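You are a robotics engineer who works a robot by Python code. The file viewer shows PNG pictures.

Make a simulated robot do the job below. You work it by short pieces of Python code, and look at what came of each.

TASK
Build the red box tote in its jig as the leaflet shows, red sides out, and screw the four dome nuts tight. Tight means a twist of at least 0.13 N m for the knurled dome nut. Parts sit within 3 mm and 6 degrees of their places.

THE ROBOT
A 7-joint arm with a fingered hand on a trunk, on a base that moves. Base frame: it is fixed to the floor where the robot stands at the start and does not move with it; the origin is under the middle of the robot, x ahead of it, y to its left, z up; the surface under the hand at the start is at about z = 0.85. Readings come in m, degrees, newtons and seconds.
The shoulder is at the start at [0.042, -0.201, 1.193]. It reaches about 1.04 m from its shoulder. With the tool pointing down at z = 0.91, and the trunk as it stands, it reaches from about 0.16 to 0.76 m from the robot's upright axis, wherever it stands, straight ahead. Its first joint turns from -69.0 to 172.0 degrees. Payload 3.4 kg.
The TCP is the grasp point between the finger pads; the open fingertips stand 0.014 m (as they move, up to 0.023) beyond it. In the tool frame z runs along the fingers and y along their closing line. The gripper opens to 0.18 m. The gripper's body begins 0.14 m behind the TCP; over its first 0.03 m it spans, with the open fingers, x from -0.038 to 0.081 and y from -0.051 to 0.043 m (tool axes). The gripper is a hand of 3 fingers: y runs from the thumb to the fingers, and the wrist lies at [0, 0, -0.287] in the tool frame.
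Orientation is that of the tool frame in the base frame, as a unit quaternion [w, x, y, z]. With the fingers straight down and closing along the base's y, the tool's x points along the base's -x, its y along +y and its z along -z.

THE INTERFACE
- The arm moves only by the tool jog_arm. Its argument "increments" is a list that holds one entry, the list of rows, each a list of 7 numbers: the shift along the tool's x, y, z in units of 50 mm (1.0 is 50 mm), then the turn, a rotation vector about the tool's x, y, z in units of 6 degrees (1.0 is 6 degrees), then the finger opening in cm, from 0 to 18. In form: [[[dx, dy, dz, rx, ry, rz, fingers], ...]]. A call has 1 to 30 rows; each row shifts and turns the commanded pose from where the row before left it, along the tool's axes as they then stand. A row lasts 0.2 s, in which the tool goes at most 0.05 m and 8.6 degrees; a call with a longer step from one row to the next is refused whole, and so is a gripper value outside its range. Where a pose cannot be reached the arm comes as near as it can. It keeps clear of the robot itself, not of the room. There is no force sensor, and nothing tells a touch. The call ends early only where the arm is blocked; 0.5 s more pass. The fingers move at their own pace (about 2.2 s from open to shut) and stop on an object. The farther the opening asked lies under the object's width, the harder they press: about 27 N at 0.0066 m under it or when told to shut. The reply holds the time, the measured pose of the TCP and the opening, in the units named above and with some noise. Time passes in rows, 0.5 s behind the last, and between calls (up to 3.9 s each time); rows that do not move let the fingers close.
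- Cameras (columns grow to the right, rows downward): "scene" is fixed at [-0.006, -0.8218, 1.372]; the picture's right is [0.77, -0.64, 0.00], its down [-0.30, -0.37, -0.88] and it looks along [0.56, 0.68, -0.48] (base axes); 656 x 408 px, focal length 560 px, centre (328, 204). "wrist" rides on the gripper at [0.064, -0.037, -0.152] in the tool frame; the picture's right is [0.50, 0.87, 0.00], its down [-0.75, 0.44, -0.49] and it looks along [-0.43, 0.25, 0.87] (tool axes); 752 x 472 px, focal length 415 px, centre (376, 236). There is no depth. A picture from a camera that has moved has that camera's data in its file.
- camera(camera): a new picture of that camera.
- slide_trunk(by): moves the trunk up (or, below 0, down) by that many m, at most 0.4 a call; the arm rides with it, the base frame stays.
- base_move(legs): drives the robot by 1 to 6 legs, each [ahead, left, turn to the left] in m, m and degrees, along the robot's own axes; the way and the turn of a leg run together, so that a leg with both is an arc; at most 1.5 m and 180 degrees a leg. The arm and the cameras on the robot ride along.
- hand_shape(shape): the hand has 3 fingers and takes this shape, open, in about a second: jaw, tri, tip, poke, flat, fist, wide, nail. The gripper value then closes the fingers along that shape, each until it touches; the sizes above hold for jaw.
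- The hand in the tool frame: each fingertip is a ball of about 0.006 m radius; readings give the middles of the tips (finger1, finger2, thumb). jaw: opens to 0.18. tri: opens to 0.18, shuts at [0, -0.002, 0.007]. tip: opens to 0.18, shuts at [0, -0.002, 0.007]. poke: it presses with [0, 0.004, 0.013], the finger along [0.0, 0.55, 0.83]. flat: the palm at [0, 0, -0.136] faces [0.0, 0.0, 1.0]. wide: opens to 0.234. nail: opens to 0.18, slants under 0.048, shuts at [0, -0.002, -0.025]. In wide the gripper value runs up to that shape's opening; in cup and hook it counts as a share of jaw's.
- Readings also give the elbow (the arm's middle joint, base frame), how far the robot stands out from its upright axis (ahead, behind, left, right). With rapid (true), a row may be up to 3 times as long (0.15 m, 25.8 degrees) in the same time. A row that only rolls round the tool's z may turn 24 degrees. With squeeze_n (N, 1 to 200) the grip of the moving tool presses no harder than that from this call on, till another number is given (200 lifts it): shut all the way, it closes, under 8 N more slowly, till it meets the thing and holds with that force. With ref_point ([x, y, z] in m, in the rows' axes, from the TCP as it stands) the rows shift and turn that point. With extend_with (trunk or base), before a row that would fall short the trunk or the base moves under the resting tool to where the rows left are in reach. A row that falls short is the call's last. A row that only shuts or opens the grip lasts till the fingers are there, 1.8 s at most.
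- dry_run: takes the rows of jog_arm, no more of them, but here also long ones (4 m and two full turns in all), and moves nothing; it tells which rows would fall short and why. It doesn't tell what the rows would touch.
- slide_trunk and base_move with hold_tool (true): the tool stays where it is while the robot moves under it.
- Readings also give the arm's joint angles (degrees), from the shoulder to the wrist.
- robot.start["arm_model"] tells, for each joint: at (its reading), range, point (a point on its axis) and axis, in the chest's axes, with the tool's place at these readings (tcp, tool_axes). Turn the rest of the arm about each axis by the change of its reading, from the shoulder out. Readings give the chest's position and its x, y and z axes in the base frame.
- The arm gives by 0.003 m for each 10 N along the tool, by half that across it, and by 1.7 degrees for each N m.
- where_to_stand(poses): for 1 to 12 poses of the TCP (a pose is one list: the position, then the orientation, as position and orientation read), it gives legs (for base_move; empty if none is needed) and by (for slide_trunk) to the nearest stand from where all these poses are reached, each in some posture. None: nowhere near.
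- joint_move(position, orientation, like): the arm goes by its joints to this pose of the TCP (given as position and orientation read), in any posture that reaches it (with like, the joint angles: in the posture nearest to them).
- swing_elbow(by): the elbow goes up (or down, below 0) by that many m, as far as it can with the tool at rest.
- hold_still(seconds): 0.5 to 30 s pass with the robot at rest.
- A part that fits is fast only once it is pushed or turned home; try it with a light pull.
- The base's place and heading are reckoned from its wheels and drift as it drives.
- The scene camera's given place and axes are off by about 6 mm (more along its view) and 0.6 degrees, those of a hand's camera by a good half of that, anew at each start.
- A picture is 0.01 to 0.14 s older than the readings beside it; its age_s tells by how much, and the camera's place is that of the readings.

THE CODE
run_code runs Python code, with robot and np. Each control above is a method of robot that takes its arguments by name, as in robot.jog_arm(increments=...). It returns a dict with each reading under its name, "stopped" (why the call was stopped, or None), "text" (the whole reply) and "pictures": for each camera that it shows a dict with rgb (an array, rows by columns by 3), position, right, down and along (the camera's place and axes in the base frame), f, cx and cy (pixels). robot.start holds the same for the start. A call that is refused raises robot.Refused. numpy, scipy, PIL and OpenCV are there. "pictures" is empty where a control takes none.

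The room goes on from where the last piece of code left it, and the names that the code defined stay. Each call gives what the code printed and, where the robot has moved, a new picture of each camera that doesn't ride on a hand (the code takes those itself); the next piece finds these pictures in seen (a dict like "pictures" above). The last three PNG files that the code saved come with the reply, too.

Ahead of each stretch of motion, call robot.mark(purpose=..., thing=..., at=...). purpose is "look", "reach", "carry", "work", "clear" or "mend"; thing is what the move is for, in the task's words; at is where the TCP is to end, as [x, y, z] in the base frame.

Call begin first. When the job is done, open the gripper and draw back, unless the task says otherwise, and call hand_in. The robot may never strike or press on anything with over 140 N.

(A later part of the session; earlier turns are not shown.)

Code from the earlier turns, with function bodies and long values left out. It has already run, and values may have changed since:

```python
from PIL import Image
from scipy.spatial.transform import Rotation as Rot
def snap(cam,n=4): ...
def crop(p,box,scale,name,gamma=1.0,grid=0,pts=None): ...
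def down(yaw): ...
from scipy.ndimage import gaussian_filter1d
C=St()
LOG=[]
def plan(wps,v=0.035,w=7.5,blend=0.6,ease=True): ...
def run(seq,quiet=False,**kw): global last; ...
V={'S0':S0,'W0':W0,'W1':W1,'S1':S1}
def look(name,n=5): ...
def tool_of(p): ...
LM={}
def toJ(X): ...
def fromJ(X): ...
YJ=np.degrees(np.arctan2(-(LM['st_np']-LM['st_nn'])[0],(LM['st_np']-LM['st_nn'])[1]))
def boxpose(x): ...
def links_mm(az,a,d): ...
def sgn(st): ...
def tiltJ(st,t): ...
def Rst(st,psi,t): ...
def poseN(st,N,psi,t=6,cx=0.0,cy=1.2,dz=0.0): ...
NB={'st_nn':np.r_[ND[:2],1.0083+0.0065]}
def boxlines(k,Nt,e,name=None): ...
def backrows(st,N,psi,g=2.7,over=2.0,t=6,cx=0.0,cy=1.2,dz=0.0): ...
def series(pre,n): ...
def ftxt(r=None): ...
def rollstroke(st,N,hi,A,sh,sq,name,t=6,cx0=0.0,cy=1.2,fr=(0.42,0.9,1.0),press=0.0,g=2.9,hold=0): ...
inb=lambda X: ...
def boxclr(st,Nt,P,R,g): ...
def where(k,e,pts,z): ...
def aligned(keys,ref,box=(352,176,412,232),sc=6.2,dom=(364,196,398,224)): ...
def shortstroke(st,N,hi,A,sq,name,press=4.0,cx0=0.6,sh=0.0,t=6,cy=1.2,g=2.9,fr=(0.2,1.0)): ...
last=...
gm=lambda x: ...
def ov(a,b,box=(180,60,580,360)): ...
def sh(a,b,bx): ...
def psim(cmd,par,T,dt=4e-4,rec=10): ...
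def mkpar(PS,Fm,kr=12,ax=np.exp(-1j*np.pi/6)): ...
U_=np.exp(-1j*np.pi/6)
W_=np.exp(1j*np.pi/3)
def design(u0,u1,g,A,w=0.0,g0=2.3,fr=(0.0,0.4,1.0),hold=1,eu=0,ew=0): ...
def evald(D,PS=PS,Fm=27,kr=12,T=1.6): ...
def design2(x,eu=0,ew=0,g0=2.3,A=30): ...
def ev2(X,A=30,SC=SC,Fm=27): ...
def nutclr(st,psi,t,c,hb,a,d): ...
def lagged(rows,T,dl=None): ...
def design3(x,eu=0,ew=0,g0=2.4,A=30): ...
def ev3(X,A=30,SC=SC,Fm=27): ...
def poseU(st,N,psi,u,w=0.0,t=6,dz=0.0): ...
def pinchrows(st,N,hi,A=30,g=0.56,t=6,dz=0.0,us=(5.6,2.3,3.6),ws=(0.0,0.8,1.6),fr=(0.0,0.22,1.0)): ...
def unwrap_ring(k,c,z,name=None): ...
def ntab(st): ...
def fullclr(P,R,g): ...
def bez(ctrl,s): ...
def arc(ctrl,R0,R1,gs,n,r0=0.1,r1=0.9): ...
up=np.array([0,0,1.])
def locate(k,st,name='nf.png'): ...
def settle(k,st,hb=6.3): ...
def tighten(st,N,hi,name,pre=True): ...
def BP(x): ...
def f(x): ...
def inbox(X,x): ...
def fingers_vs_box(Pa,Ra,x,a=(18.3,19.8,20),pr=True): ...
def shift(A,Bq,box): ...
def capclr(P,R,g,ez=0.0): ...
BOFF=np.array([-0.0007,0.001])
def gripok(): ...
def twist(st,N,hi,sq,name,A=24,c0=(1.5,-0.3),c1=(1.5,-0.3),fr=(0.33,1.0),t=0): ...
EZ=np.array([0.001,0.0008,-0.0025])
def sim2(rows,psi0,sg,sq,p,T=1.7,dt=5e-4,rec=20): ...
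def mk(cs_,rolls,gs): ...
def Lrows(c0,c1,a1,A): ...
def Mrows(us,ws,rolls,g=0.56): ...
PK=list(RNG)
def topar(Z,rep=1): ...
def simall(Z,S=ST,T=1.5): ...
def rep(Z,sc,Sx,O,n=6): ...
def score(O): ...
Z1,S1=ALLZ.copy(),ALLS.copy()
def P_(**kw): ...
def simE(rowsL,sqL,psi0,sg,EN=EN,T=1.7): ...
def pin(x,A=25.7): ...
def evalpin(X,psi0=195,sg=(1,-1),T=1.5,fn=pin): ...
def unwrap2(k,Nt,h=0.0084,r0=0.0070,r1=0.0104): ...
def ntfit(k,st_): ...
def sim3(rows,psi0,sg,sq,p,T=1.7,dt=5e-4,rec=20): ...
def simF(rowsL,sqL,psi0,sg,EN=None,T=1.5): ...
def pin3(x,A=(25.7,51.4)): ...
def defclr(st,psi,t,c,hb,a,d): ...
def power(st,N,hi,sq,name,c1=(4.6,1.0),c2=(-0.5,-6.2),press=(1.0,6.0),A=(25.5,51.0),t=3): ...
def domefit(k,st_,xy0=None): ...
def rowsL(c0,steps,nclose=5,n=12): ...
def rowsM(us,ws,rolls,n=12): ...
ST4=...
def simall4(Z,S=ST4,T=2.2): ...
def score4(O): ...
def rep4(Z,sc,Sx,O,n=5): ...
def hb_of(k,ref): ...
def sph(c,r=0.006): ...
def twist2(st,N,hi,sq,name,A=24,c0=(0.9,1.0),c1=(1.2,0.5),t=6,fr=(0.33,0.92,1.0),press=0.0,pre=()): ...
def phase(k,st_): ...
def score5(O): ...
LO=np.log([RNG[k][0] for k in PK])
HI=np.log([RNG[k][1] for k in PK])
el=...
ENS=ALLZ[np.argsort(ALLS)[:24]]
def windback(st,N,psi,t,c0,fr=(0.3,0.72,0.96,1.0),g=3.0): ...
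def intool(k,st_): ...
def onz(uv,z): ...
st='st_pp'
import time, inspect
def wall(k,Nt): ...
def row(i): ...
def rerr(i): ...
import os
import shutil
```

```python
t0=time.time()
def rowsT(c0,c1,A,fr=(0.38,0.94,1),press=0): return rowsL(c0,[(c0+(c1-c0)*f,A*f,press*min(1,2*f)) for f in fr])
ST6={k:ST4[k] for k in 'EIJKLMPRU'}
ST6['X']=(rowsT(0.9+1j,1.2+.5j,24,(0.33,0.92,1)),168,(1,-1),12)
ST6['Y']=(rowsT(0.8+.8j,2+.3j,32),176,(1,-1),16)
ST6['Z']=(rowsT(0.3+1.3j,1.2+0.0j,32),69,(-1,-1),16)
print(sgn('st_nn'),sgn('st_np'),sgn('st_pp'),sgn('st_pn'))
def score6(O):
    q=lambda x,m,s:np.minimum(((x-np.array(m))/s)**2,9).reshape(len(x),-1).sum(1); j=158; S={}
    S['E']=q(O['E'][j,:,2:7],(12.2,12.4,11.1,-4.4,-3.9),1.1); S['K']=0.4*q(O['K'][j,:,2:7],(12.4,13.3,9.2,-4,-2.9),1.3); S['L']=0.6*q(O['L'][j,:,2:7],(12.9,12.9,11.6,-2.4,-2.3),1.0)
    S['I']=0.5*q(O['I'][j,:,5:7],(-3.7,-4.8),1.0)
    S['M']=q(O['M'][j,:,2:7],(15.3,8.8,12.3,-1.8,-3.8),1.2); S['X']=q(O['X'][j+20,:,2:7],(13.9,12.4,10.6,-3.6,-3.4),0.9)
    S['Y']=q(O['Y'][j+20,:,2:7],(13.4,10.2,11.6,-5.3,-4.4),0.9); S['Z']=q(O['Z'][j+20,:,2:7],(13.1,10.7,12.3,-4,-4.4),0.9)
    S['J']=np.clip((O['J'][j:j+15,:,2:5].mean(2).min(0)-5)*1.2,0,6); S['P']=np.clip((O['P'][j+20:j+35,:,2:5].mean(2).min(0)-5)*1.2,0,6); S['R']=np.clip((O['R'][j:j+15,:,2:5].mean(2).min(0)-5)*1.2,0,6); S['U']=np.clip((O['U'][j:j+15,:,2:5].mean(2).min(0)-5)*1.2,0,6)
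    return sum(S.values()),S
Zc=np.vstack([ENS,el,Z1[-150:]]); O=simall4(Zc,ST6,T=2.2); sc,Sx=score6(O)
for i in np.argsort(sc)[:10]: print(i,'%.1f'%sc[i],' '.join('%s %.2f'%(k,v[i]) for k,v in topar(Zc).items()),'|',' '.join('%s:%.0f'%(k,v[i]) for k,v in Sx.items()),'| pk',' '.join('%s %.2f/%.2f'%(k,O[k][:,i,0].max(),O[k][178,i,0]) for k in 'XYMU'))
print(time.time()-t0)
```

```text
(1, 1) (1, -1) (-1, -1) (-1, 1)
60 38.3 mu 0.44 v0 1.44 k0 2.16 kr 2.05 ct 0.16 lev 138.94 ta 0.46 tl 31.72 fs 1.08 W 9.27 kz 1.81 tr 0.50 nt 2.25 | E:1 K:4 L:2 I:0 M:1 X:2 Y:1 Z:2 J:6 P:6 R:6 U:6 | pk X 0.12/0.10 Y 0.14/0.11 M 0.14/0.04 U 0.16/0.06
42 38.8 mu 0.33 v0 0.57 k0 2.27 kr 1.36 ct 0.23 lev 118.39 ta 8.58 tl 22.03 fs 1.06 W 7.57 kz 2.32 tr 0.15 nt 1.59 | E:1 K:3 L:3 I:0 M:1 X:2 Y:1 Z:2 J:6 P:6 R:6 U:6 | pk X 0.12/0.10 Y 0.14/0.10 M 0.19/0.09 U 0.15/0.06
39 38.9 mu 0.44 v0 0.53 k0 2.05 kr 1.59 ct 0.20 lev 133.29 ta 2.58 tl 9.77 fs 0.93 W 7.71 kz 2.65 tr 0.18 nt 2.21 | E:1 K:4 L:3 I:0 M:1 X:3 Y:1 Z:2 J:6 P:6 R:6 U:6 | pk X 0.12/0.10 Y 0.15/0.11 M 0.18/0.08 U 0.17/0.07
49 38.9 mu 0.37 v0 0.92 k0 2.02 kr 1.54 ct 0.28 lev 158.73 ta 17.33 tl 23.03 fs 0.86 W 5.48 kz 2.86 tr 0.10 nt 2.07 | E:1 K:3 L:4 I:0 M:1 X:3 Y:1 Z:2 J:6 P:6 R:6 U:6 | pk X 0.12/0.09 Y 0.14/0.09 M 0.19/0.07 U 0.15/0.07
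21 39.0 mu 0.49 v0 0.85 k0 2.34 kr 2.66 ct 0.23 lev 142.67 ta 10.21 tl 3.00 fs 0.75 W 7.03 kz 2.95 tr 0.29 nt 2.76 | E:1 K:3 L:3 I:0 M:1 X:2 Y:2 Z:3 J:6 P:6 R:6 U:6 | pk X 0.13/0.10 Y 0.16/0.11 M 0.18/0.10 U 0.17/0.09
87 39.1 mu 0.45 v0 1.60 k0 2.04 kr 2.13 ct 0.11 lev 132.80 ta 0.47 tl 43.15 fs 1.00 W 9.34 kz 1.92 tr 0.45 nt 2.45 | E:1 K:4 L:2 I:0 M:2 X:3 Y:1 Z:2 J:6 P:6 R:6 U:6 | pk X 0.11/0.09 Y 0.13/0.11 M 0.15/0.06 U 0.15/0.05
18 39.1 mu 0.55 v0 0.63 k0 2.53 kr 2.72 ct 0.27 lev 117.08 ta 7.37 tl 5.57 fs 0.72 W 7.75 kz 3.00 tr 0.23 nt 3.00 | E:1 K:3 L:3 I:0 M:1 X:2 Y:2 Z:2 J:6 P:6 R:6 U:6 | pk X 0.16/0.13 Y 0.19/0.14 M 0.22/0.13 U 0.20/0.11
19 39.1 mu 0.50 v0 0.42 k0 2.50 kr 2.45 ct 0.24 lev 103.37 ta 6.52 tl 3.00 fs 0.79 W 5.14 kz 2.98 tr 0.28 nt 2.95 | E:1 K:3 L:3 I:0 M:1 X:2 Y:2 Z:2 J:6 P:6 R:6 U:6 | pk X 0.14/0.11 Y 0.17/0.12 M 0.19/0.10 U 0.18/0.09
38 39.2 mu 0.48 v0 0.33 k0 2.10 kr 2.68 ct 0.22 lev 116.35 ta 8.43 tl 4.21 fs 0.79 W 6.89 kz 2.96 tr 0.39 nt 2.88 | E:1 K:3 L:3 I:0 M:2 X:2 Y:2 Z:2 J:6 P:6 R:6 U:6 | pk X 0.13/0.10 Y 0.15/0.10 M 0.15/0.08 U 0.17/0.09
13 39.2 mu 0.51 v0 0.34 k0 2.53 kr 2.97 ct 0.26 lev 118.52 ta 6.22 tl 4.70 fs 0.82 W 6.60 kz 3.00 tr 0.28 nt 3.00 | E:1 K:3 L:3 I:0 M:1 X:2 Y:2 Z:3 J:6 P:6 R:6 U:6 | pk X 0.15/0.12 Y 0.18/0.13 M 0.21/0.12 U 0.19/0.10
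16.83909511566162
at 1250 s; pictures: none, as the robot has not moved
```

```python
t0=time.time()
base=topar(Zc[np.argsort(sc)[:1]]); sets=[]
for mu_,k_,kr_ in [(0.45,2.15,2.0),(0.35,1.4,1.0),(0.5,1.3,0.4),(0.5,1.5,1.5),(0.7,1.5,0.8),(0.9,1.5,1.0),(0.8,2.5,2.0)]:
    for v0_ in (0.6,4):
        p={k:float(v[0]) for k,v in base.items()}; p.update(mu=mu_,k0=k_,kr=kr_,v0=v0_,W=6,kz=2.5,fs=1.0,tr=0.3,ta=2.0); sets.append(p)
def evalc(cands,psi=72,sg=(-1,-1),T=2.4):
    n=len(sets); K=list(cands); rows=np.concatenate([np.repeat(cands[k][0][None],n,0) for k in K]); sq=np.repeat([cands[k][1] for k in K],n).astype(float)
    p={k:np.tile([s[k] for s in sets],len(K)) for k in PK}; o=sim4(rows,np.full(len(rows),float(psi)),np.tile(sg,(len(rows),1)).astype(float),sq,p,T=T)
    R_={k:o[:,i*n:(i+1)*n] for i,k in enumerate(K)}
    for k in K:
        o_=R_[k]; print('%-14s'%k,' '.join('%3.0f%s'%(1000*gaussian_filter1d(o_[:,i,0],3).max(),'*' if o_[100:,i,2:5].mean(1).min()<8 else ' ') for i in range(n)),'| box %.1f'%o_[...,1].max(0).mean(),'c',o_[-1,:,7:9].mean(0).round(1),'d',o_[-1,:,5:7].mean(0).round(1),'Fz %.0f'%o_[...,9].max(0).mean())
    return R_
cands={'std16':(rowsT(0.8+.9j,1.4+.6j,32),16),'X12':(rowsT(0.9+1j,1.2+.5j,24,(0.33,0.92,1)),12),'U':(ST4['U'][0],13),'M':(ST4['M'][0],27),'std27':(rowsT(0.8+.9j,1.4+.6j,32),27)}
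for sq_ in (16,21,27):
    for dr in (2,5):
        for pr in (5,):
            cands['d%d p%d s%d'%(dr,pr,sq_)]=(rowsL(1+1j,[(1-0.4*dr+0.8j,8,0.8*pr),(1-dr+0.5j,26,pr),(1-dr+0.5j,30,pr)]),sq_)
print('sets',[(s['mu'],s['k0'],s['kr'],s['v0']) for s in sets]); R_=evalc(cands); print(time.time()-t0)
```

```text
sets [(0.45, 2.15, 2.0, 0.6), (0.45, 2.15, 2.0, 4), (0.35, 1.4, 1.0, 0.6), (0.35, 1.4, 1.0, 4), (0.5, 1.3, 0.4, 0.6), (0.5, 1.3, 0.4, 4), (0.5, 1.5, 1.5, 0.6), (0.5, 1.5, 1.5, 4), (0.7, 1.5, 0.8, 0.6), (0.7, 1.5, 0.8, 4), (0.9, 1.5, 1.0, 0.6), (0.9, 1.5, 1.0, 4), (0.8, 2.5, 2.0, 0.6), (0.8, 2.5, 2.0, 4)]
std16          140  138   96   97  126  120  131  130  151  136  155  139  257  228  | box 0.8 c [2.7 1. ] d [-4.8 -4.6] Fz 0
X12            121  116   86   85  105  103  112  110  135  117  138  119  205  179  | box 0.6 c [2.1 0.9] d [-3.4 -3.1] Fz 0
U              147  145  106  104  156  153  154  152  238  222  252  226  259  258  | box 4.2 c [ 0.4 -0.5] d [-6.7 -2.9] Fz 16
M              168  160  101   97   13   12  144  136   98   86  128  111  219  190  | box 0.4 c [ 4.2 -0.9] d [-1.6 -2.2] Fz 0
std27          167  154   82   78   73   69  100   95   87   83   90   86  199  181  | box 1.2 c [3.7 1. ] d [-5.6 -5.6] Fz 1
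d2 p5 s16      116  115   79   80  104  103  113  113  163  161  198  174  218  212  | box 0.4 c [0.9 0.8] d [-3.8 -3.5] Fz 12
d5 p5 s16      101  100   72   73   93   92  102  102  147  146  197  192  192  188  | box 0.5 c [-1.9  0.8] d [-2.7 -2.5] Fz 12
d2 p5 s21      134  134   92   93  122  121  131  131  168  154  171  156  263  234  | box 0.5 c [1.8 0.9] d [-4.4 -4.1] Fz 12
d5 p5 s21      121  121   85   87  113  112  122  122  176  173  221  200  232  228  | box 0.7 c [-0.8  0.9] d [-3.2 -3.1] Fz 12
d2 p5 s27      153  153  101  102  124  116  143  138  137  129  140  131  234  212  | box 0.5 c [2.7 0.9] d [-5.  -4.6] Fz 12
d5 p5 s27      141  142   97   99  131  129  140  140  188  174  190  176  278  253  | box 1.0 c [0.4 1. ] d [-3.9 -3.8] Fz 13
4.524068832397461
at 1250 s; pictures: none, as the robot has not moved
```

```python
t0=time.time()
sets=[]
for mu_,k_,kr_,ct_,v0_ in [(0.45,2.15,2.0,0.16,0.6),(0.4,1.6,1.0,0.1,1),(0.5,1.3,0.4,0.08,1),(0.6,1.5,1.5,0.08,8),(0.9,1.4,0.8,0.08,15),(0.9,1.4,1.0,0.08,2),(0.7,2.3,2.0,0.1,10)]:
    p={k:float(v[0]) for k,v in base.items()}; p.update(mu=mu_,k0=k_,kr=kr_,v0=v0_,W=5,kz=2.5,fs=1.0,tr=0.3,ta=2.0,ct=ct_); sets.append(p)
def simc(rowsl,sqs,psi=72,sg=(-1,-1),T=2.3):
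    n=len(sets); rows=np.repeat(np.array(rowsl),n,0); sq=np.repeat(sqs,n).astype(float); p={k:np.tile([s[k] for s in sets],len(rowsl)) for k in PK}
    o=sim4(rows,np.full(len(rows),float(psi)),np.tile(sg,(len(rows),1)).astype(float),sq,p,T=T); return o.reshape(len(o),len(rowsl),n,-1)
pk=lambda o: gaussian_filter1d(o[...,0],4,axis=0).max(0)
ref=pk(simc([cands['std16'][0]],[16]))[0]; print('ref',ref.round(3))
lo=np.array([12,-1,-2, 0,0,0, -6,-3,-6,-3,-6,-3, 0,0,0.]); hi_=np.array([27,4,2, 25,25,25, 5,2,5,2,5,2, 6,6,6.])
def mkrows(x):
    A=np.cumsum(x[3:6]); A=A*min(1,38/max(A[-1],1)); return rowsL(x[1]+1j*x[2],[(x[6+2*j]+1j*x[7+2*j],A[j],x[12+j]) for j in range(3)])
rng=np.random.default_rng(0); m_=np.full(15,0.5); s_=np.full(15,0.3)
for gen in range(5):
    U=np.clip(m_+s_*rng.standard_normal((150,15)),0,1); X=lo+(hi_-lo)*U; o=simc([mkrows(x) for x in X],X[:,0]); P_k=pk(o); oo=o[110:]
    pen=np.maximum(0,-oo[...,5:7].min((0,3))-5.3).mean(1)*0.15+np.maximum(0,oo[...,7].max(0)-3.5).mean(1)*0.1+np.maximum(0,oo[...,8].max(0)-1.6).mean(1)*0.2+np.maximum(0,oo[...,1].max(0)-2.5).mean(1)*0.05+np.maximum(0,oo[...,6].max(0)-1).mean(1)*0.1
    J=np.log(np.maximum(P_k,1e-3)/ref); val=0.5*J.mean(1)+0.5*J.min(1)-pen; e_=np.argsort(-val)[:15]; m_=U[e_].mean(0); s_=0.8*U[e_].std(0)+0.25*s_
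    print(gen,val[e_[0]].round(2),X[e_[0]].round(1),P_k[e_[0]].round(3),pen[e_[0]].round(2),'%.0fs'%(time.time()-t0))
print((lo+(hi_-lo)*m_).round(1))
```

```text
ref [0.139 0.105 0.098 0.112 0.079 0.119 0.155]
0 0.14 [20.9  1.7 -1.5 10.2 15.7  0.   2.   0.  -4.1 -1.6 -1.2  0.1  2.3  5.1  3.7] [0.14  0.106 0.115 0.153 0.165 0.193 0.205] 0.01 9s
1 0.21 [24.7  2.7 -0.9  1.   9.2 11.8 -4.6 -1.2 -1.3 -1.9 -3.8  0.8  4.4  4.5  5. ] [0.158 0.12  0.14  0.176 0.159 0.18  0.193] 0.02 18s
2 0.23 [21.4  3.8 -0.4  0.9 19.4  8.3 -2.9  1.5 -0.2 -3.  -4.8  1.8  3.2  6.   5.4] [0.192 0.148 0.152 0.205 0.189 0.216 0.244] 0.19 27s
3 0.28 [24.8  2.4 -1.1  0.  21.8 11.  -2.7 -1.5  0.3 -1.4 -5.6 -2.3  1.3  5.7  5.8] [0.188 0.146 0.138 0.193 0.18  0.19  0.257] 0.11 36s
4 0.31 [27.   2.4 -1.2  0.  18.8  3.2 -2.4 -1.7 -1.1 -0.4 -5.4 -1.1  2.7  4.1  5.9] [0.184 0.147 0.138 0.183 0.165 0.177 0.206] 0.04 46s
[26.4  2.7 -1.2  1.4 15.2  8.7  0.6 -0.8 -2.1 -1.6 -5.2 -0.3  3.3  4.5  5.6]
at 1250 s; pictures: none, as the robot has not moved
```

```python
DR=[(-1-1.2j,1.5,3.0),(-1.6-1.0j,19,4.5),(-5.2-0.6j,25,5.8)]
o=simc([rowsL(2.4-1j,DR),rowsL(1.5-0.3j,DR),rowsL(2.4-1j,DR),cands['std16'][0]],[27,27,22,16],psi=69); print(pk(o).round(3))
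for m in (0,2,4):
    for j in (100,125,140,150,160,170,220): print(m,j,o[j,0,m].round(2))
Nn=np.array([0.5293,0.0509,1.0135])
for c,A,p in [(2.4-1j,0,0)]+DR:
    P,R=poseN(st,Nn,69-A,5,c.real,c.imag,dz=-min(p,2.0)); print(c,A,capclr(P+EZ,R,1.1),capclr(P+EZ,R,3.0))
print(EZ)
```

```text
[[0.18  0.142 0.141 0.184 0.17  0.172 0.218]
 [0.159 0.122 0.122 0.153 0.133 0.156 0.193]
 [0.155 0.123 0.138 0.172 0.161 0.197 0.21 ]
 [0.139 0.105 0.097 0.111 0.079 0.118 0.155]]
0 100 [ 0.01  0.18 13.45  9.85 12.98  0.03  0.04  2.16 -0.96  0.89  0.08  0.16  0.  ]
0 125 [ 0.16  0.57 13.77  9.52 12.96 -0.95 -0.78  2.52 -1.08  8.29  0.34  0.45  0.01]
0 140 [ 0.16  0.64 14.2   8.95 12.87 -2.64 -2.38  2.97 -1.13 11.15  0.5   0.4   0.02]
0 150 [ 0.12  0.66 13.58  9.6  12.93 -2.67 -2.68  2.13 -0.97 12.79  0.53  0.39  0.03]
0 160 [ 0.09  0.59 12.71 10.54 12.96 -2.3  -2.59  1.02 -0.8  14.03  0.48  0.34  0.03]
0 170 [ 0.08  0.54 12.22 11.08 12.94 -2.03 -2.45  0.4  -0.73 14.37  0.44  0.31  0.04]
0 220 [ 0.06  0.49 11.53 11.8  12.94 -1.61 -2.11 -0.42 -0.71 14.26  0.4   0.28  0.09]
2 100 [ 0.01  0.2  13.51  9.89 12.95  0.07 -0.01  2.18 -0.91  0.89  0.1   0.16  0.  ]
2 125 [ 0.12  0.59 13.88  9.47 12.95 -1.   -0.87  2.6  -1.06  8.28  0.36  0.47  0.01]
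2 140 [ 0.14  0.84 14.87  8.31 12.63 -3.05 -2.82  3.74 -1.13 11.2   0.66  0.52  0.03]
2 150 [ 0.14  1.44 15.34  8.15 12.05 -3.39 -3.89  4.05 -0.69 13.9   1.35  0.51  0.04]
2 160 [ 0.11  1.66 15.08  8.62 11.93 -3.21 -4.25  3.58 -0.38 15.51  1.6   0.44  0.06]
2 170 [ 0.1   1.18 14.35  9.29 12.24 -2.93 -3.92  2.74 -0.42 15.09  1.11  0.39  0.08]
2 220 [ 0.05  0.42 11.08 12.35 12.85 -1.32 -2.04 -0.94 -0.62 14.1   0.35  0.24  0.16]
4 100 [ 0.05  0.7  14.07  8.33 13.02  1.06  0.01  3.72 -1.38  1.21  0.02  0.69  0.01]
4 125 [ 0.14  0.85 13.96  7.99 13.17  1.13 -0.43  3.96 -1.7   8.38  0.31  0.79  0.24]
4 140 [ 0.16  0.96 14.56  7.27 13.12  0.04 -1.89  4.58 -1.95 10.55  0.58  0.76  0.48]
4 150 [ 0.17  1.29 14.58  7.32 13.    0.15 -2.54  4.51 -1.81 12.79  0.88  0.94  0.68]
4 160 [ 0.17  1.52 14.42  7.69 12.81  0.74 -3.02  4.17 -1.48 13.57  1.31  0.78  0.9 ]
4 170 [ 0.15  1.39 13.96  8.06 12.93  1.36 -3.04  3.73 -1.43 12.71  1.27  0.57  1.12]
4 220 [ 0.09  0.75 10.42  9.55 14.23  4.26 -2.3   1.31 -2.11  9.31  0.46  0.59  2.08]
(2.4-1j) 0 [ 1.6 -4.9 12.1 67.3] [ 4.8  4.6 12.1 67.3]
(-1-1.2j) 1.5 [-0.3 -3.9 11.2 64.9] [ 4.4  5.6 11.8 64.9]
(-1.6-1j) 19 [-0.3 -4.1 18.7 65.6] [ 4.5  5.3 19.  65.6]
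(-5.2-0.6j) 25 [-1.6 -7.1 13.5 64.7] [ 3.9  2.3 13.1 64.7]
[ 0.001   0.0008 -0.0025]
at 1250 s; pictures: none, as the robot has not moved
```

```python
def dragstroke(st,N,hi,sq,name,c0=2.4-1j,steps=DR,t=5,pre=True):
    p0=poseN(st,N,hi,t,c0.real,c0.imag); seq=([p0+(3.0,)] if pre else [])+[p0+(0,)]+[poseN(st,N,hi-A,t,c.real,c.imag,dz=-p)+(0,) for c,A,p in steps]
    robot.mark(purpose='work',thing='dome nut',at=[float(x) for x in seq[-1][0]])
    run(seq,quiet=True,rapid=True,squeeze_n=sq); look(name+'g',1); print(ftxt(),'j7',last['joint angles'][6]); ok=gripok()
    print('give tool',(C.R.T@(tool_of(V[name+'g'])[0]-C.P)*1000).round(1))
    if ok:
        A=steps[-1][1]; run([poseN(st,N,hi-A,t,-1.0,0.0,dz=-1.0)+(3.0,),poseN(st,N,hi-A,t,0.8,0.3)+(3.0,)],quiet=True); look(name+'r',5); print(ftxt(),'j7',last['joint angles'][6])
    else: print('grip is off: not opening'); look(name+'r',2)
    Image.fromarray(np.hstack([crop(V[k],(300,110,460,270),4,'w.png',gamma=0.7) for k in(name+'g',name+'r')])).save('w.png'); return ok
N=np.array([0.5293,0.0509,1.0135]); NB[st]=N.copy()
ok=dragstroke(st,N,69,27,'pp15')
if ok:
    SECT=((212,292),(15,105)); a=phase('pp15r',st); Image.fromarray(np.vstack([wall(k,domefit(k,st)[0])[0] for k in('pp13r','pp14')]+[a])).save('a.png'); print(intool('pp15r',st))
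```

```text
t1251.7 a [11.7  4.3  9.3] d [-2.1 -5.3  0.5] z [5.8 5.5 5.1] gap 14.5 j7 99.7
circle [ 3.7 -0.9] R 9.0
give tool [-8.2  2.3 -1.3]
grip is off: not opening
at 1252 s; pictures: scene, w.png
```

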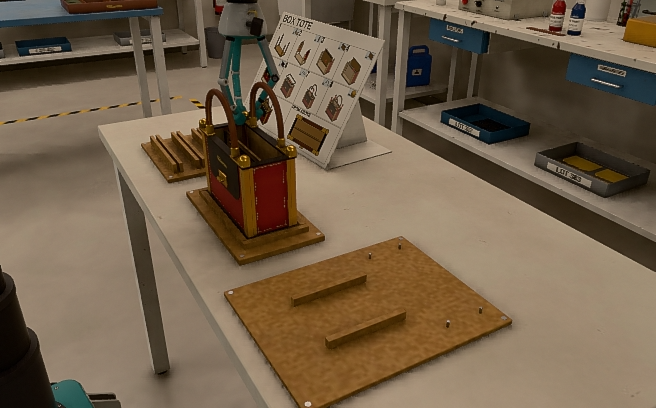

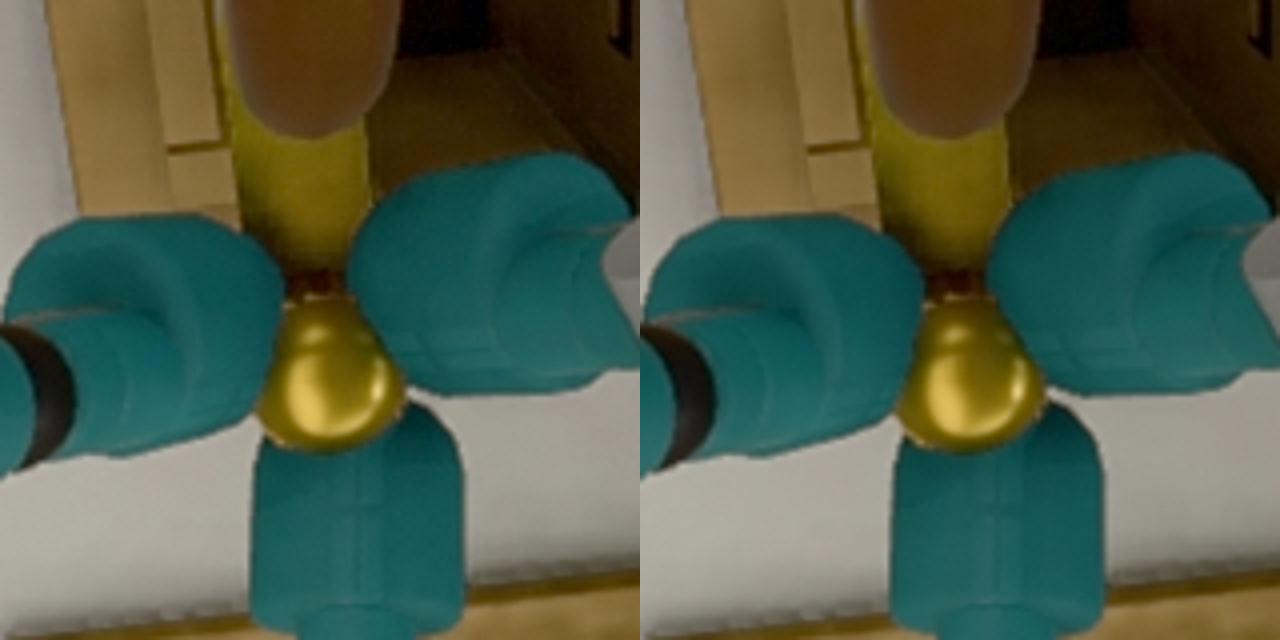

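```python
robot.mark(purpose='clear',thing='dome nut',at=[float(x) for x in poseN(st,N,44,5,0.8,0.3)[0]])
run([poseN(st,N,44,5,-0.5,0.0,dz=-1.0)+(3.0,),poseN(st,N,44,5,0.8,0.3)+(3.0,)],quiet=True); look('pp15r',5); print(ftxt(),'j7',last['joint angles'][6])
print('give tool',(C.R.T@(tool_of(V['pp15r'])[0]-C.P)*1000).round(1))
SECT=((212,292),(15,105)); a=phase('pp15r',st); Image.fromarray(np.vstack([wall(k,domefit(k,st)[0])[0] for k in('pp13r','pp14')]+[a])).save('a.png'); print(intool('pp15r',st))
Image.fromarray(np.hstack([crop(V[k],(300,110,460,270),4,'w.png',gamma=0.7) for k in('pp15g','pp15r')])).save('w.png')
```

```text
t1252.8 a [20.4 21.8 21. ] d [ 0.1 -0.8  0.1] z [5.6 6.9 7.4] gap 31.4 j7 99.7
give tool [0.7 0.1 2.1]
pp15r psi 44 [0.5285 0.0529 1.0064] ribs 7.1 0.03 outline 4.5 0.043
nut in tool [-0.   2.3  7. ] ez -2.0
(array([-0.0183,  2.2511,  6.9563]), array([0.5285, 0.0529, 1.0064]))
at 1253 s; pictures: scene, a.png, w.png
```

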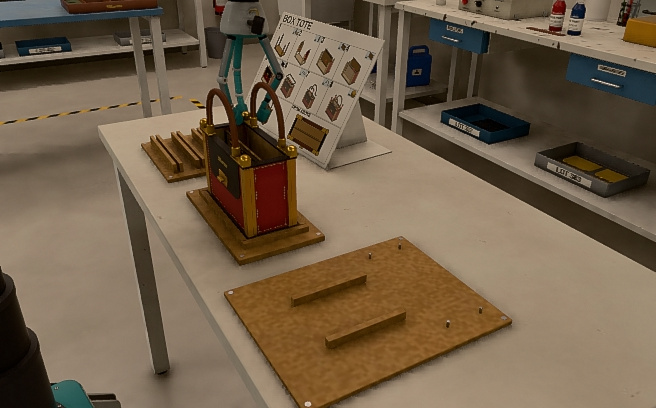

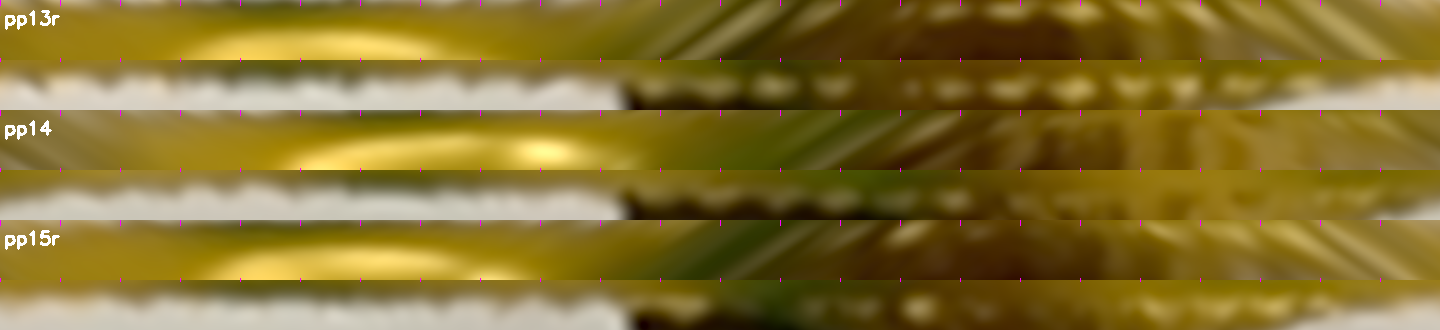

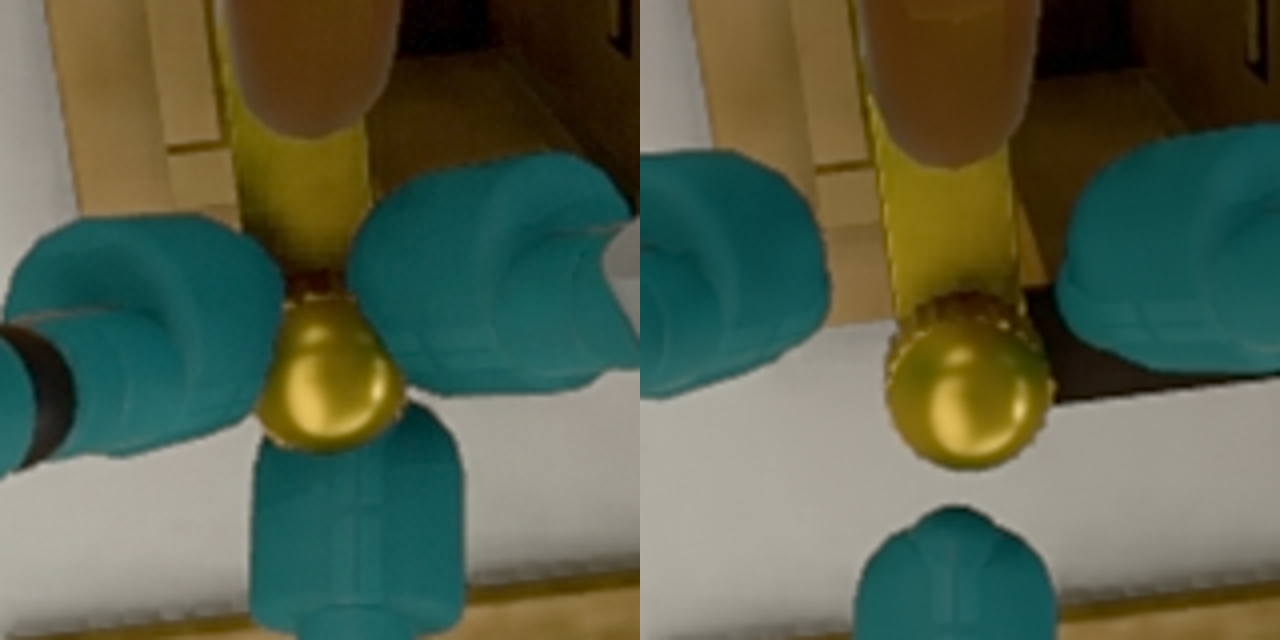

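```python
def gives(i,j):
    P,R,g,r=LOG[i]; P2,R2,g2,r2=LOG[j]
    def ch(r): return np.array(r['chest position']),np.array(r['chest axes']).T
    p1,A1=ch(r); p2,A2=ch(r2); loc=A1.T@(np.array(r['position'])-p1); unl=p2+A2@loc
    e2=np.array(r2['position'])-P2
    print(i,j,'total',(R.T@(np.array(r['position'])-P-e2)*1000).round(1),'arm only',(R.T@(unl-P-e2)*1000).round(1),'chest',((p1-p2)*1000).round(1),np.degrees(Rot.from_matrix(A1@A2.T).as_rotvec()).round(2),'base',r['robot x, y, heading'],r2['robot x, y, heading'])
    print('   joints',r['joint angles'],r2['joint angles'])
n=len(LOG); print(n)
for i,j in ((n-2,n-1),(450,451),(447,448),(438,440)): gives(i,j)
print(V['pp15g']['read']['fingertips'],V['pp15g'].keys())
```

```text
455
453 454 total [-6.8  1.1 -2.8] arm only [-3.1 -1.3 -2.7] chest [ 1.2  5.  -0.2] [-0.16  0.04  0.02] base [0.0182, 0.1759, -0.0] [0.0181, 0.1756, -0.1]
   joints [92.5, 38.2, -95.0, 92.6, -87.5, 90.3, 99.7] [92.7, 37.6, -95.0, 91.7, -87.2, 91.1, 99.7]
450 451 total [ 1.8 -1.2  0.9] arm only [ 1.8 -1.1  0.8] chest [ 0.  -0.1  0. ] [-0.    0.   -0.01] base [0.0182, 0.1757, -0.1] [0.0182, 0.1757, -0.1]
   joints [93.5, 37.3, -96.3, 91.3, -86.3, 90.4, 106.1] [93.5, 37.2, -96.3, 91.2, -86.3, 90.4, 106.2]
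447 448 total [ 0.4 -0.3 -0.3] arm only [ 0.6 -0.1 -0.4] chest [ 0.4 -0.1  0. ] [ 0.01  0.02 -0.  ] base [0.0182, 0.1757, -0.1] [0.0181, 0.1758, -0.1]
   joints [93.2, 37.3, -95.9, 91.5, -86.9, 90.5, 106.9] [93.1, 37.3, -95.9, 91.5, -86.8, 90.5, 106.8]
438 440 total [-2.9 -5.9 -3.7] arm only [-1.2 -2.  -2.5] chest [0.4 5.4 0.3] [-0.23 -0.05  0.01] base [0.0182, 0.1759, -0.0] [0.0182, 0.1757, -0.1]
   joints [93.3, 43.0, -94.8, 113.2, -92.3, 87.9, 12.7] [94.2, 40.6, -95.1, 113.4, -93.5, 90.1, -5.6]
[[0.0112, 0.004, 0.0058], [-0.0011, 0.0067, 0.0055], [0.0005, -0.0093, 0.0051]] dict_keys(['position', 'right', 'down', 'along', 'f', 'cx', 'cy', 'rgb', 'tcp', 'reply', 'cmd', 'read'])
at 1253 s; pictures: none, as the robot has not moved
```

```python
print('YJ',YJ,'BOFF',BOFF)
Nn=np.array([0.5290,0.0517,1.0137])
for psi in (72,76,80,84,88):
    for t in (5,8):
        P,R=poseN(st,Nn,psi,t,3,-0.8); P2,R2=poseN(st,Nn,psi-6,t,-3,0,dz=-2.0); print(psi,t,capclr(P+EZ,R,3.0),capclr(P+EZ,R,1.1),capclr(P2+EZ,R2,1.1))
```

```text
YJ -10.08457702133728 BOFF [-0.0007  0.001 ]
72 5 [ 4.5  3.9 11.3 68.2] [ 1.7 -5.6 11.4 68.2] [-0.9 -5.3 10.8 64.9]
72 8 [ 5.3  3.9 11.2 72.4] [ 2.  -5.5 11.4 72.4] [-1.  -5.3 10.8 68.9]
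76 5 [ 4.   3.9  9.1 69.3] [ 1.7 -5.6  9.2 69.3] [-0.9 -5.4  8.7 65.3]
76 8 [ 4.8  3.9  8.9 73.6] [ 1.9 -5.5  9.1 73.6] [-1.1 -5.4  8.6 69.5]
80 5 [ 3.4  3.9  6.7 70.8] [ 1.7 -5.6  6.9 70.8] [-1.  -5.5  6.5 66.3]
80 8 [ 4.3  3.9  6.5 75.3] [ 1.7 -5.5  6.6 75.3] [-1.1 -5.5  6.3 70.6]
84 5 [ 2.5  4.   4.3 72.8] [ 1.7 -5.5  4.4 72.8] [-1.1 -5.5  4.2 67.7]
84 8 [ 3.1  4.   4.  77.3] [ 1.5 -5.4  4.1 77.3] [-1.2 -5.5  4.  72.2]
88 5 [ 1.   4.   1.8 75.1] [ 1.7 -5.5  1.8 75.1] [-1.1 -5.6  1.8 69.7]
88 8 [ 1.8  4.   1.3 79.7] [ 1.3 -5.4  1.5 79.7] [-1.2 -5.6  1.4 74.3]
at 1253 s; pictures: none, as the robot has not moved
```

```python
N=np.array([0.5285,0.0528,1.0135]); NB[st]=N.copy()
windback(st,N,77,5,(3.0,-0.8)); look('pp16',5); print(ftxt())
SECT=((243,323),(25,115))
a=phase('pp16',st); Image.fromarray(np.vstack([wall(k,domefit(k,st)[0])[0] for k in('pp14','pp15r')]+[a])).save('a.png'); print(intool('pp16',st))
Image.fromarray(V['pp16']['rgb'].astype(np.uint8)).save('w.png')
```

```text
t1254.2 a [21.  21.5 21. ] d [0.1 0.  0.1] z [6.7 7.8 7.4] gap 30.1
pp16 psi 77 [0.5268 0.0512 1.0071] ribs 7.3 0.126 outline 5.0 0.072
nut in tool [5.  0.4 7.2] ez -2.7
(array([4.9536, 0.4448, 7.1998]), array([0.5268, 0.0512, 1.0071]))
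at 1254 s; pictures: scene, a.png, w.png
```

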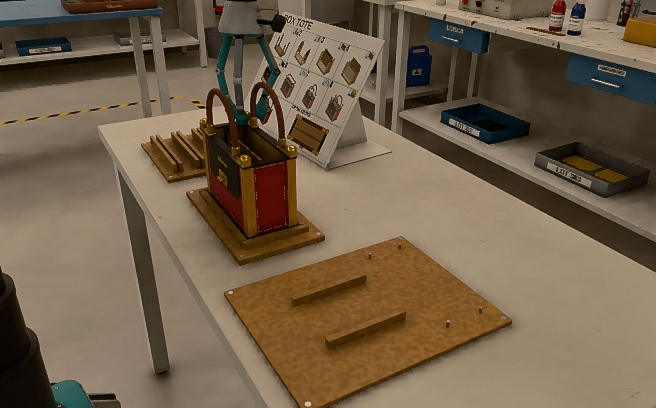

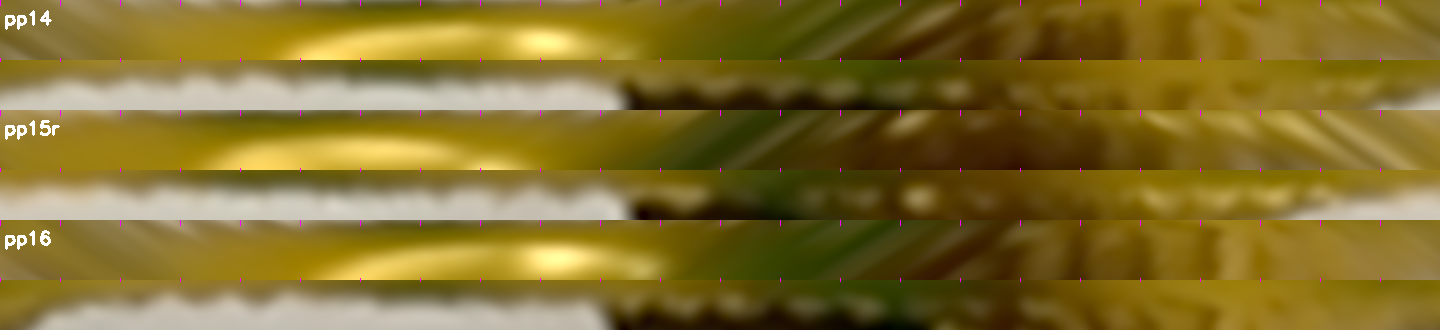

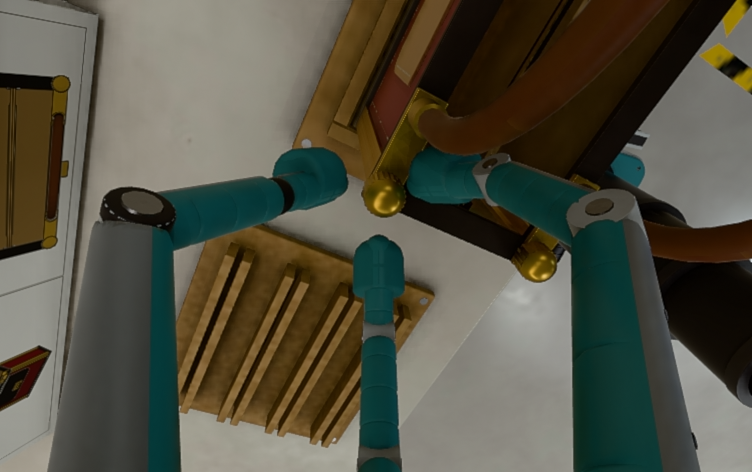

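```python
def drag2(st,N,hi,name,az,c0=(2.6,-0.8),steps=((4,4,0),(8.5,7,2),(11.5,8,6),(11.5,8,13)),t=5,sq=27,pre=True):
    p0=poseN(st,N,hi,t,*c0); u=np.array([np.cos(np.radians(az)),np.sin(np.radians(az)),0])/1000; seq=([p0+(3.0,)] if pre else [])+[p0+(0,)]
    for D,p,A in steps: P,R=poseN(st,N,hi-A,t,*c0,dz=-p); seq.append((P+D*u,R,0))
    robot.mark(purpose='work',thing='dome nut',at=[float(x) for x in seq[-1][0]])
    run(seq,quiet=True,rapid=True,squeeze_n=sq); look(name+'g',1); print(ftxt(),'j7',last['joint angles'][6]); gripok()
    print('give tool',(C.R.T@(tool_of(V[name+'g'])[0]-C.P)*1000).round(1),'chest',last['chest position'])
    Image.fromarray(crop(V[name+'g'],(280,90,480,290),4,'w.png',gamma=0.7)).save('w.png')
N=np.array([0.5271,0.0514,1.0138]); NB[st]=N.copy(); print('chest',last['chest position'])
drag2(st,N,77,'pp17',260)
```

```text
chest [0.0268, 0.1713, 1.3175]
t1256.8 a [-2.2 14.1 11.3] d [11.8  7.6 -0.8] z [4.3 8.1 9.3] gap 0.2 j7 79.4
circle [-5.3 -1.5] R 10.8
give tool [-8.1  1.3 -2. ] chest [0.0269, 0.1781, 1.3168]
at 1257 s; pictures: scene, w.png
```

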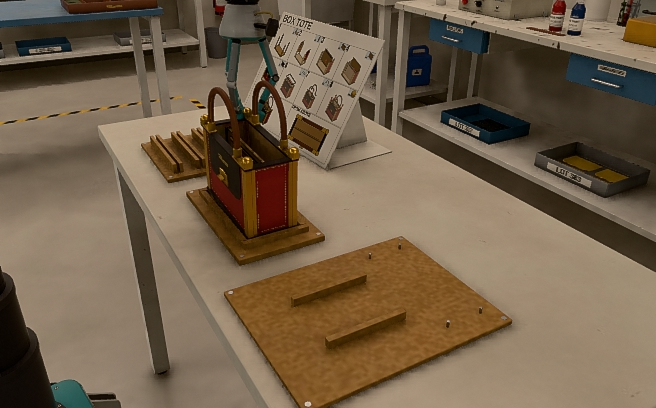

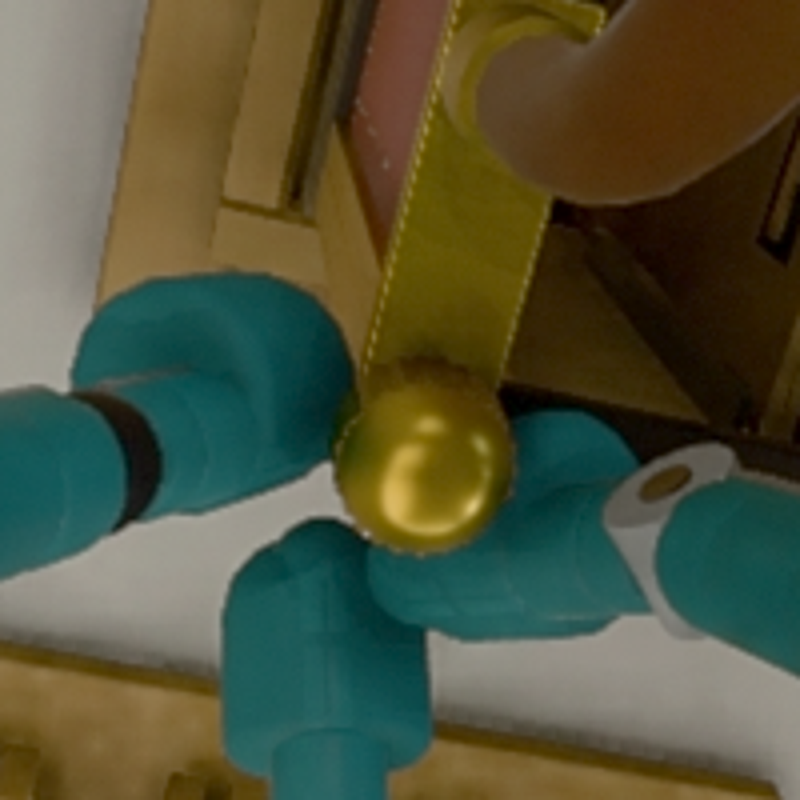

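```python
Pn,Rn=poseN(st,N,64,5,2.6,-0.8); u=np.array([np.cos(np.radians(260)),np.sin(np.radians(260)),0])/1000; xt=np.array([np.cos(np.radians(244)),np.sin(np.radians(244)),0])/1000
seq=[(Pn+2*u-up*0.006,Rn,0),(Pn-7*xt-up*0.003,Rn,0),(Pn-15*xt+up*0.004,Rn,0),(Pn-18*xt+up*0.015,Rn,0),(Pn-18*xt+up*0.026,Rn,0)]
for s_ in seq: print(capclr(s_[0]+EZ,s_[1],0.0))
robot.mark(purpose='mend',thing='dome nut',at=[float(x) for x in seq[-1][0]])
run(seq,quiet=True,squeeze_n=3); look('pp17r',3); print(ftxt(),last['chest position'])
Image.fromarray(V['pp17r']['rgb'].astype(np.uint8)).save('w.png')
```

```text
[-5.5 -9.4 14.6 61.1]
[-2.4 -9.6 19.9 65.7]
[ 6.7 -2.  25.5 74.4]
[18.   7.1 29.5 85.8]
[28.4 16.  32.2 96.5]
t1258.5 a [-1.4  4.9  3.2] d [ 4.   4.5 -0.4] z [5.4 6.7 7.3] gap 0.2 [0.0257, 0.1732, 1.3178]
at 1258 s; pictures: scene, w.png
```

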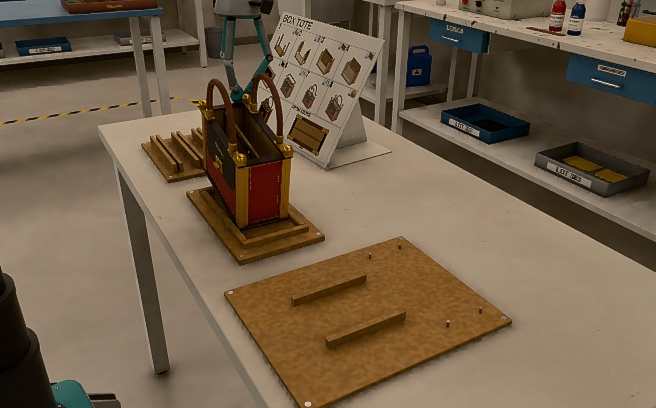

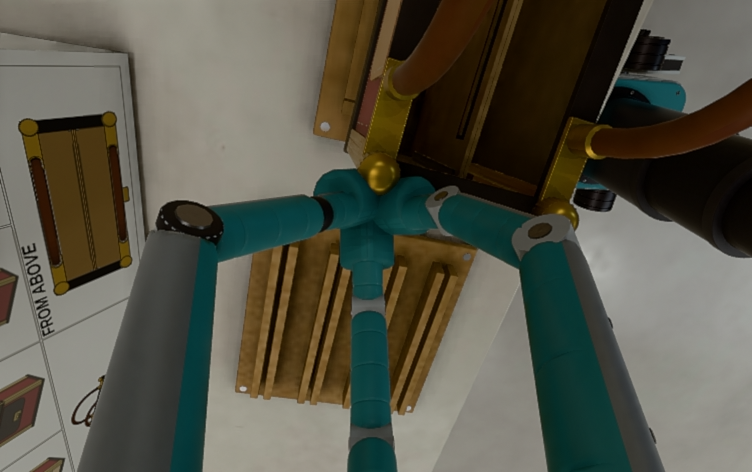

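```python
S1=snap('scene',6); V['s_lift']=S1
Image.fromarray(crop(S1,(170,55,340,275),5,'a.png',gamma=0.7)).save('a.png')
Image.fromarray(crop(V['pp17r'],(290,110,470,280),5,'w.png',gamma=0.7)).save('w.png')
print(LM, [k for k in V if k.startswith('s')][-10:]); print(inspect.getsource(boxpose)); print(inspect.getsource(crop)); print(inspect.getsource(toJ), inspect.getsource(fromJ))
```

```text
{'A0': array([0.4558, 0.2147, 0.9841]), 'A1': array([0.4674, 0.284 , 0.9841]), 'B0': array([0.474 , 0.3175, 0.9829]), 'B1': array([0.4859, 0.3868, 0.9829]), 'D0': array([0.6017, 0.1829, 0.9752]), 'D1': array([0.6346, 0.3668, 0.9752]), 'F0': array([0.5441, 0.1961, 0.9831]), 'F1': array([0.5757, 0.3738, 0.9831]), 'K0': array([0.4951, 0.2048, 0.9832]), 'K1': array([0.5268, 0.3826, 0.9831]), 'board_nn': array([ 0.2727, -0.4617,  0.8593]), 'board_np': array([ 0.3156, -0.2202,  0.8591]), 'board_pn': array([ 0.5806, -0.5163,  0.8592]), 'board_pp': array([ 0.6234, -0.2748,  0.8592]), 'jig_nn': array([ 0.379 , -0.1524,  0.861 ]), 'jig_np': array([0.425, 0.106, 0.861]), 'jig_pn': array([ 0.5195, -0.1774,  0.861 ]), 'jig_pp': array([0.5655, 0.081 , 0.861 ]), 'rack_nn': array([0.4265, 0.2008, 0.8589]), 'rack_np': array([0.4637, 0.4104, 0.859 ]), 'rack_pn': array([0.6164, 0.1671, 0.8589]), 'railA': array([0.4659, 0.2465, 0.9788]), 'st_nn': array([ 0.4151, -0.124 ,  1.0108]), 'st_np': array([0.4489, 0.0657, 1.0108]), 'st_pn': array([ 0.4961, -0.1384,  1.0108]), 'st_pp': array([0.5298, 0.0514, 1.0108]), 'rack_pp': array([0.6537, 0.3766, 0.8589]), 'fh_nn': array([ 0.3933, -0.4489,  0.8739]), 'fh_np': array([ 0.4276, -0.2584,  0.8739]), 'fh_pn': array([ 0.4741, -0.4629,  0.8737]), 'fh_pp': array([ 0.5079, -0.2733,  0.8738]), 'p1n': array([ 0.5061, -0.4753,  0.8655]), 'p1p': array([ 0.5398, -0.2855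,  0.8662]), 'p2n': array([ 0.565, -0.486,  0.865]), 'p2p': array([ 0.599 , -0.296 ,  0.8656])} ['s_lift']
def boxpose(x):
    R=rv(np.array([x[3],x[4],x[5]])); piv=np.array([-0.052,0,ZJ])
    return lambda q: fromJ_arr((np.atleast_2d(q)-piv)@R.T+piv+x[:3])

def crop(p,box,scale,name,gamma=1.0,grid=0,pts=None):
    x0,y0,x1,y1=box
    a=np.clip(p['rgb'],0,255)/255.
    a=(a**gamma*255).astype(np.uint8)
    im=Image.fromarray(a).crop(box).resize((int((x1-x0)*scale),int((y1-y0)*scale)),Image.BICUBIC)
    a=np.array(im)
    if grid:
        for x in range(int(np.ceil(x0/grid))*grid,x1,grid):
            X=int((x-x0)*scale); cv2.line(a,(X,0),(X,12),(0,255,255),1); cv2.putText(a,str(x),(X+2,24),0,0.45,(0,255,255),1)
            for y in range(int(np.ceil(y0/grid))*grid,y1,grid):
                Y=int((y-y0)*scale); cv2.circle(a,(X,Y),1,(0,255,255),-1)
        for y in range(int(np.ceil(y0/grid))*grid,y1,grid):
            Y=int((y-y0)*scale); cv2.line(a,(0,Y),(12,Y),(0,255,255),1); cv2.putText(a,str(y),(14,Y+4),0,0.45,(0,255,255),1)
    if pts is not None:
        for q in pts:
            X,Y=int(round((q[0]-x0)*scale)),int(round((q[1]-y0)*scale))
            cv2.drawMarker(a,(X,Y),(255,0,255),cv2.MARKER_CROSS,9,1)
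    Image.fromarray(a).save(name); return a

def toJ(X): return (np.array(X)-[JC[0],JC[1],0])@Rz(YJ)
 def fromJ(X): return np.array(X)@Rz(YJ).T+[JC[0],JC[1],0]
at 1258 s; pictures: a.png, w.png
```

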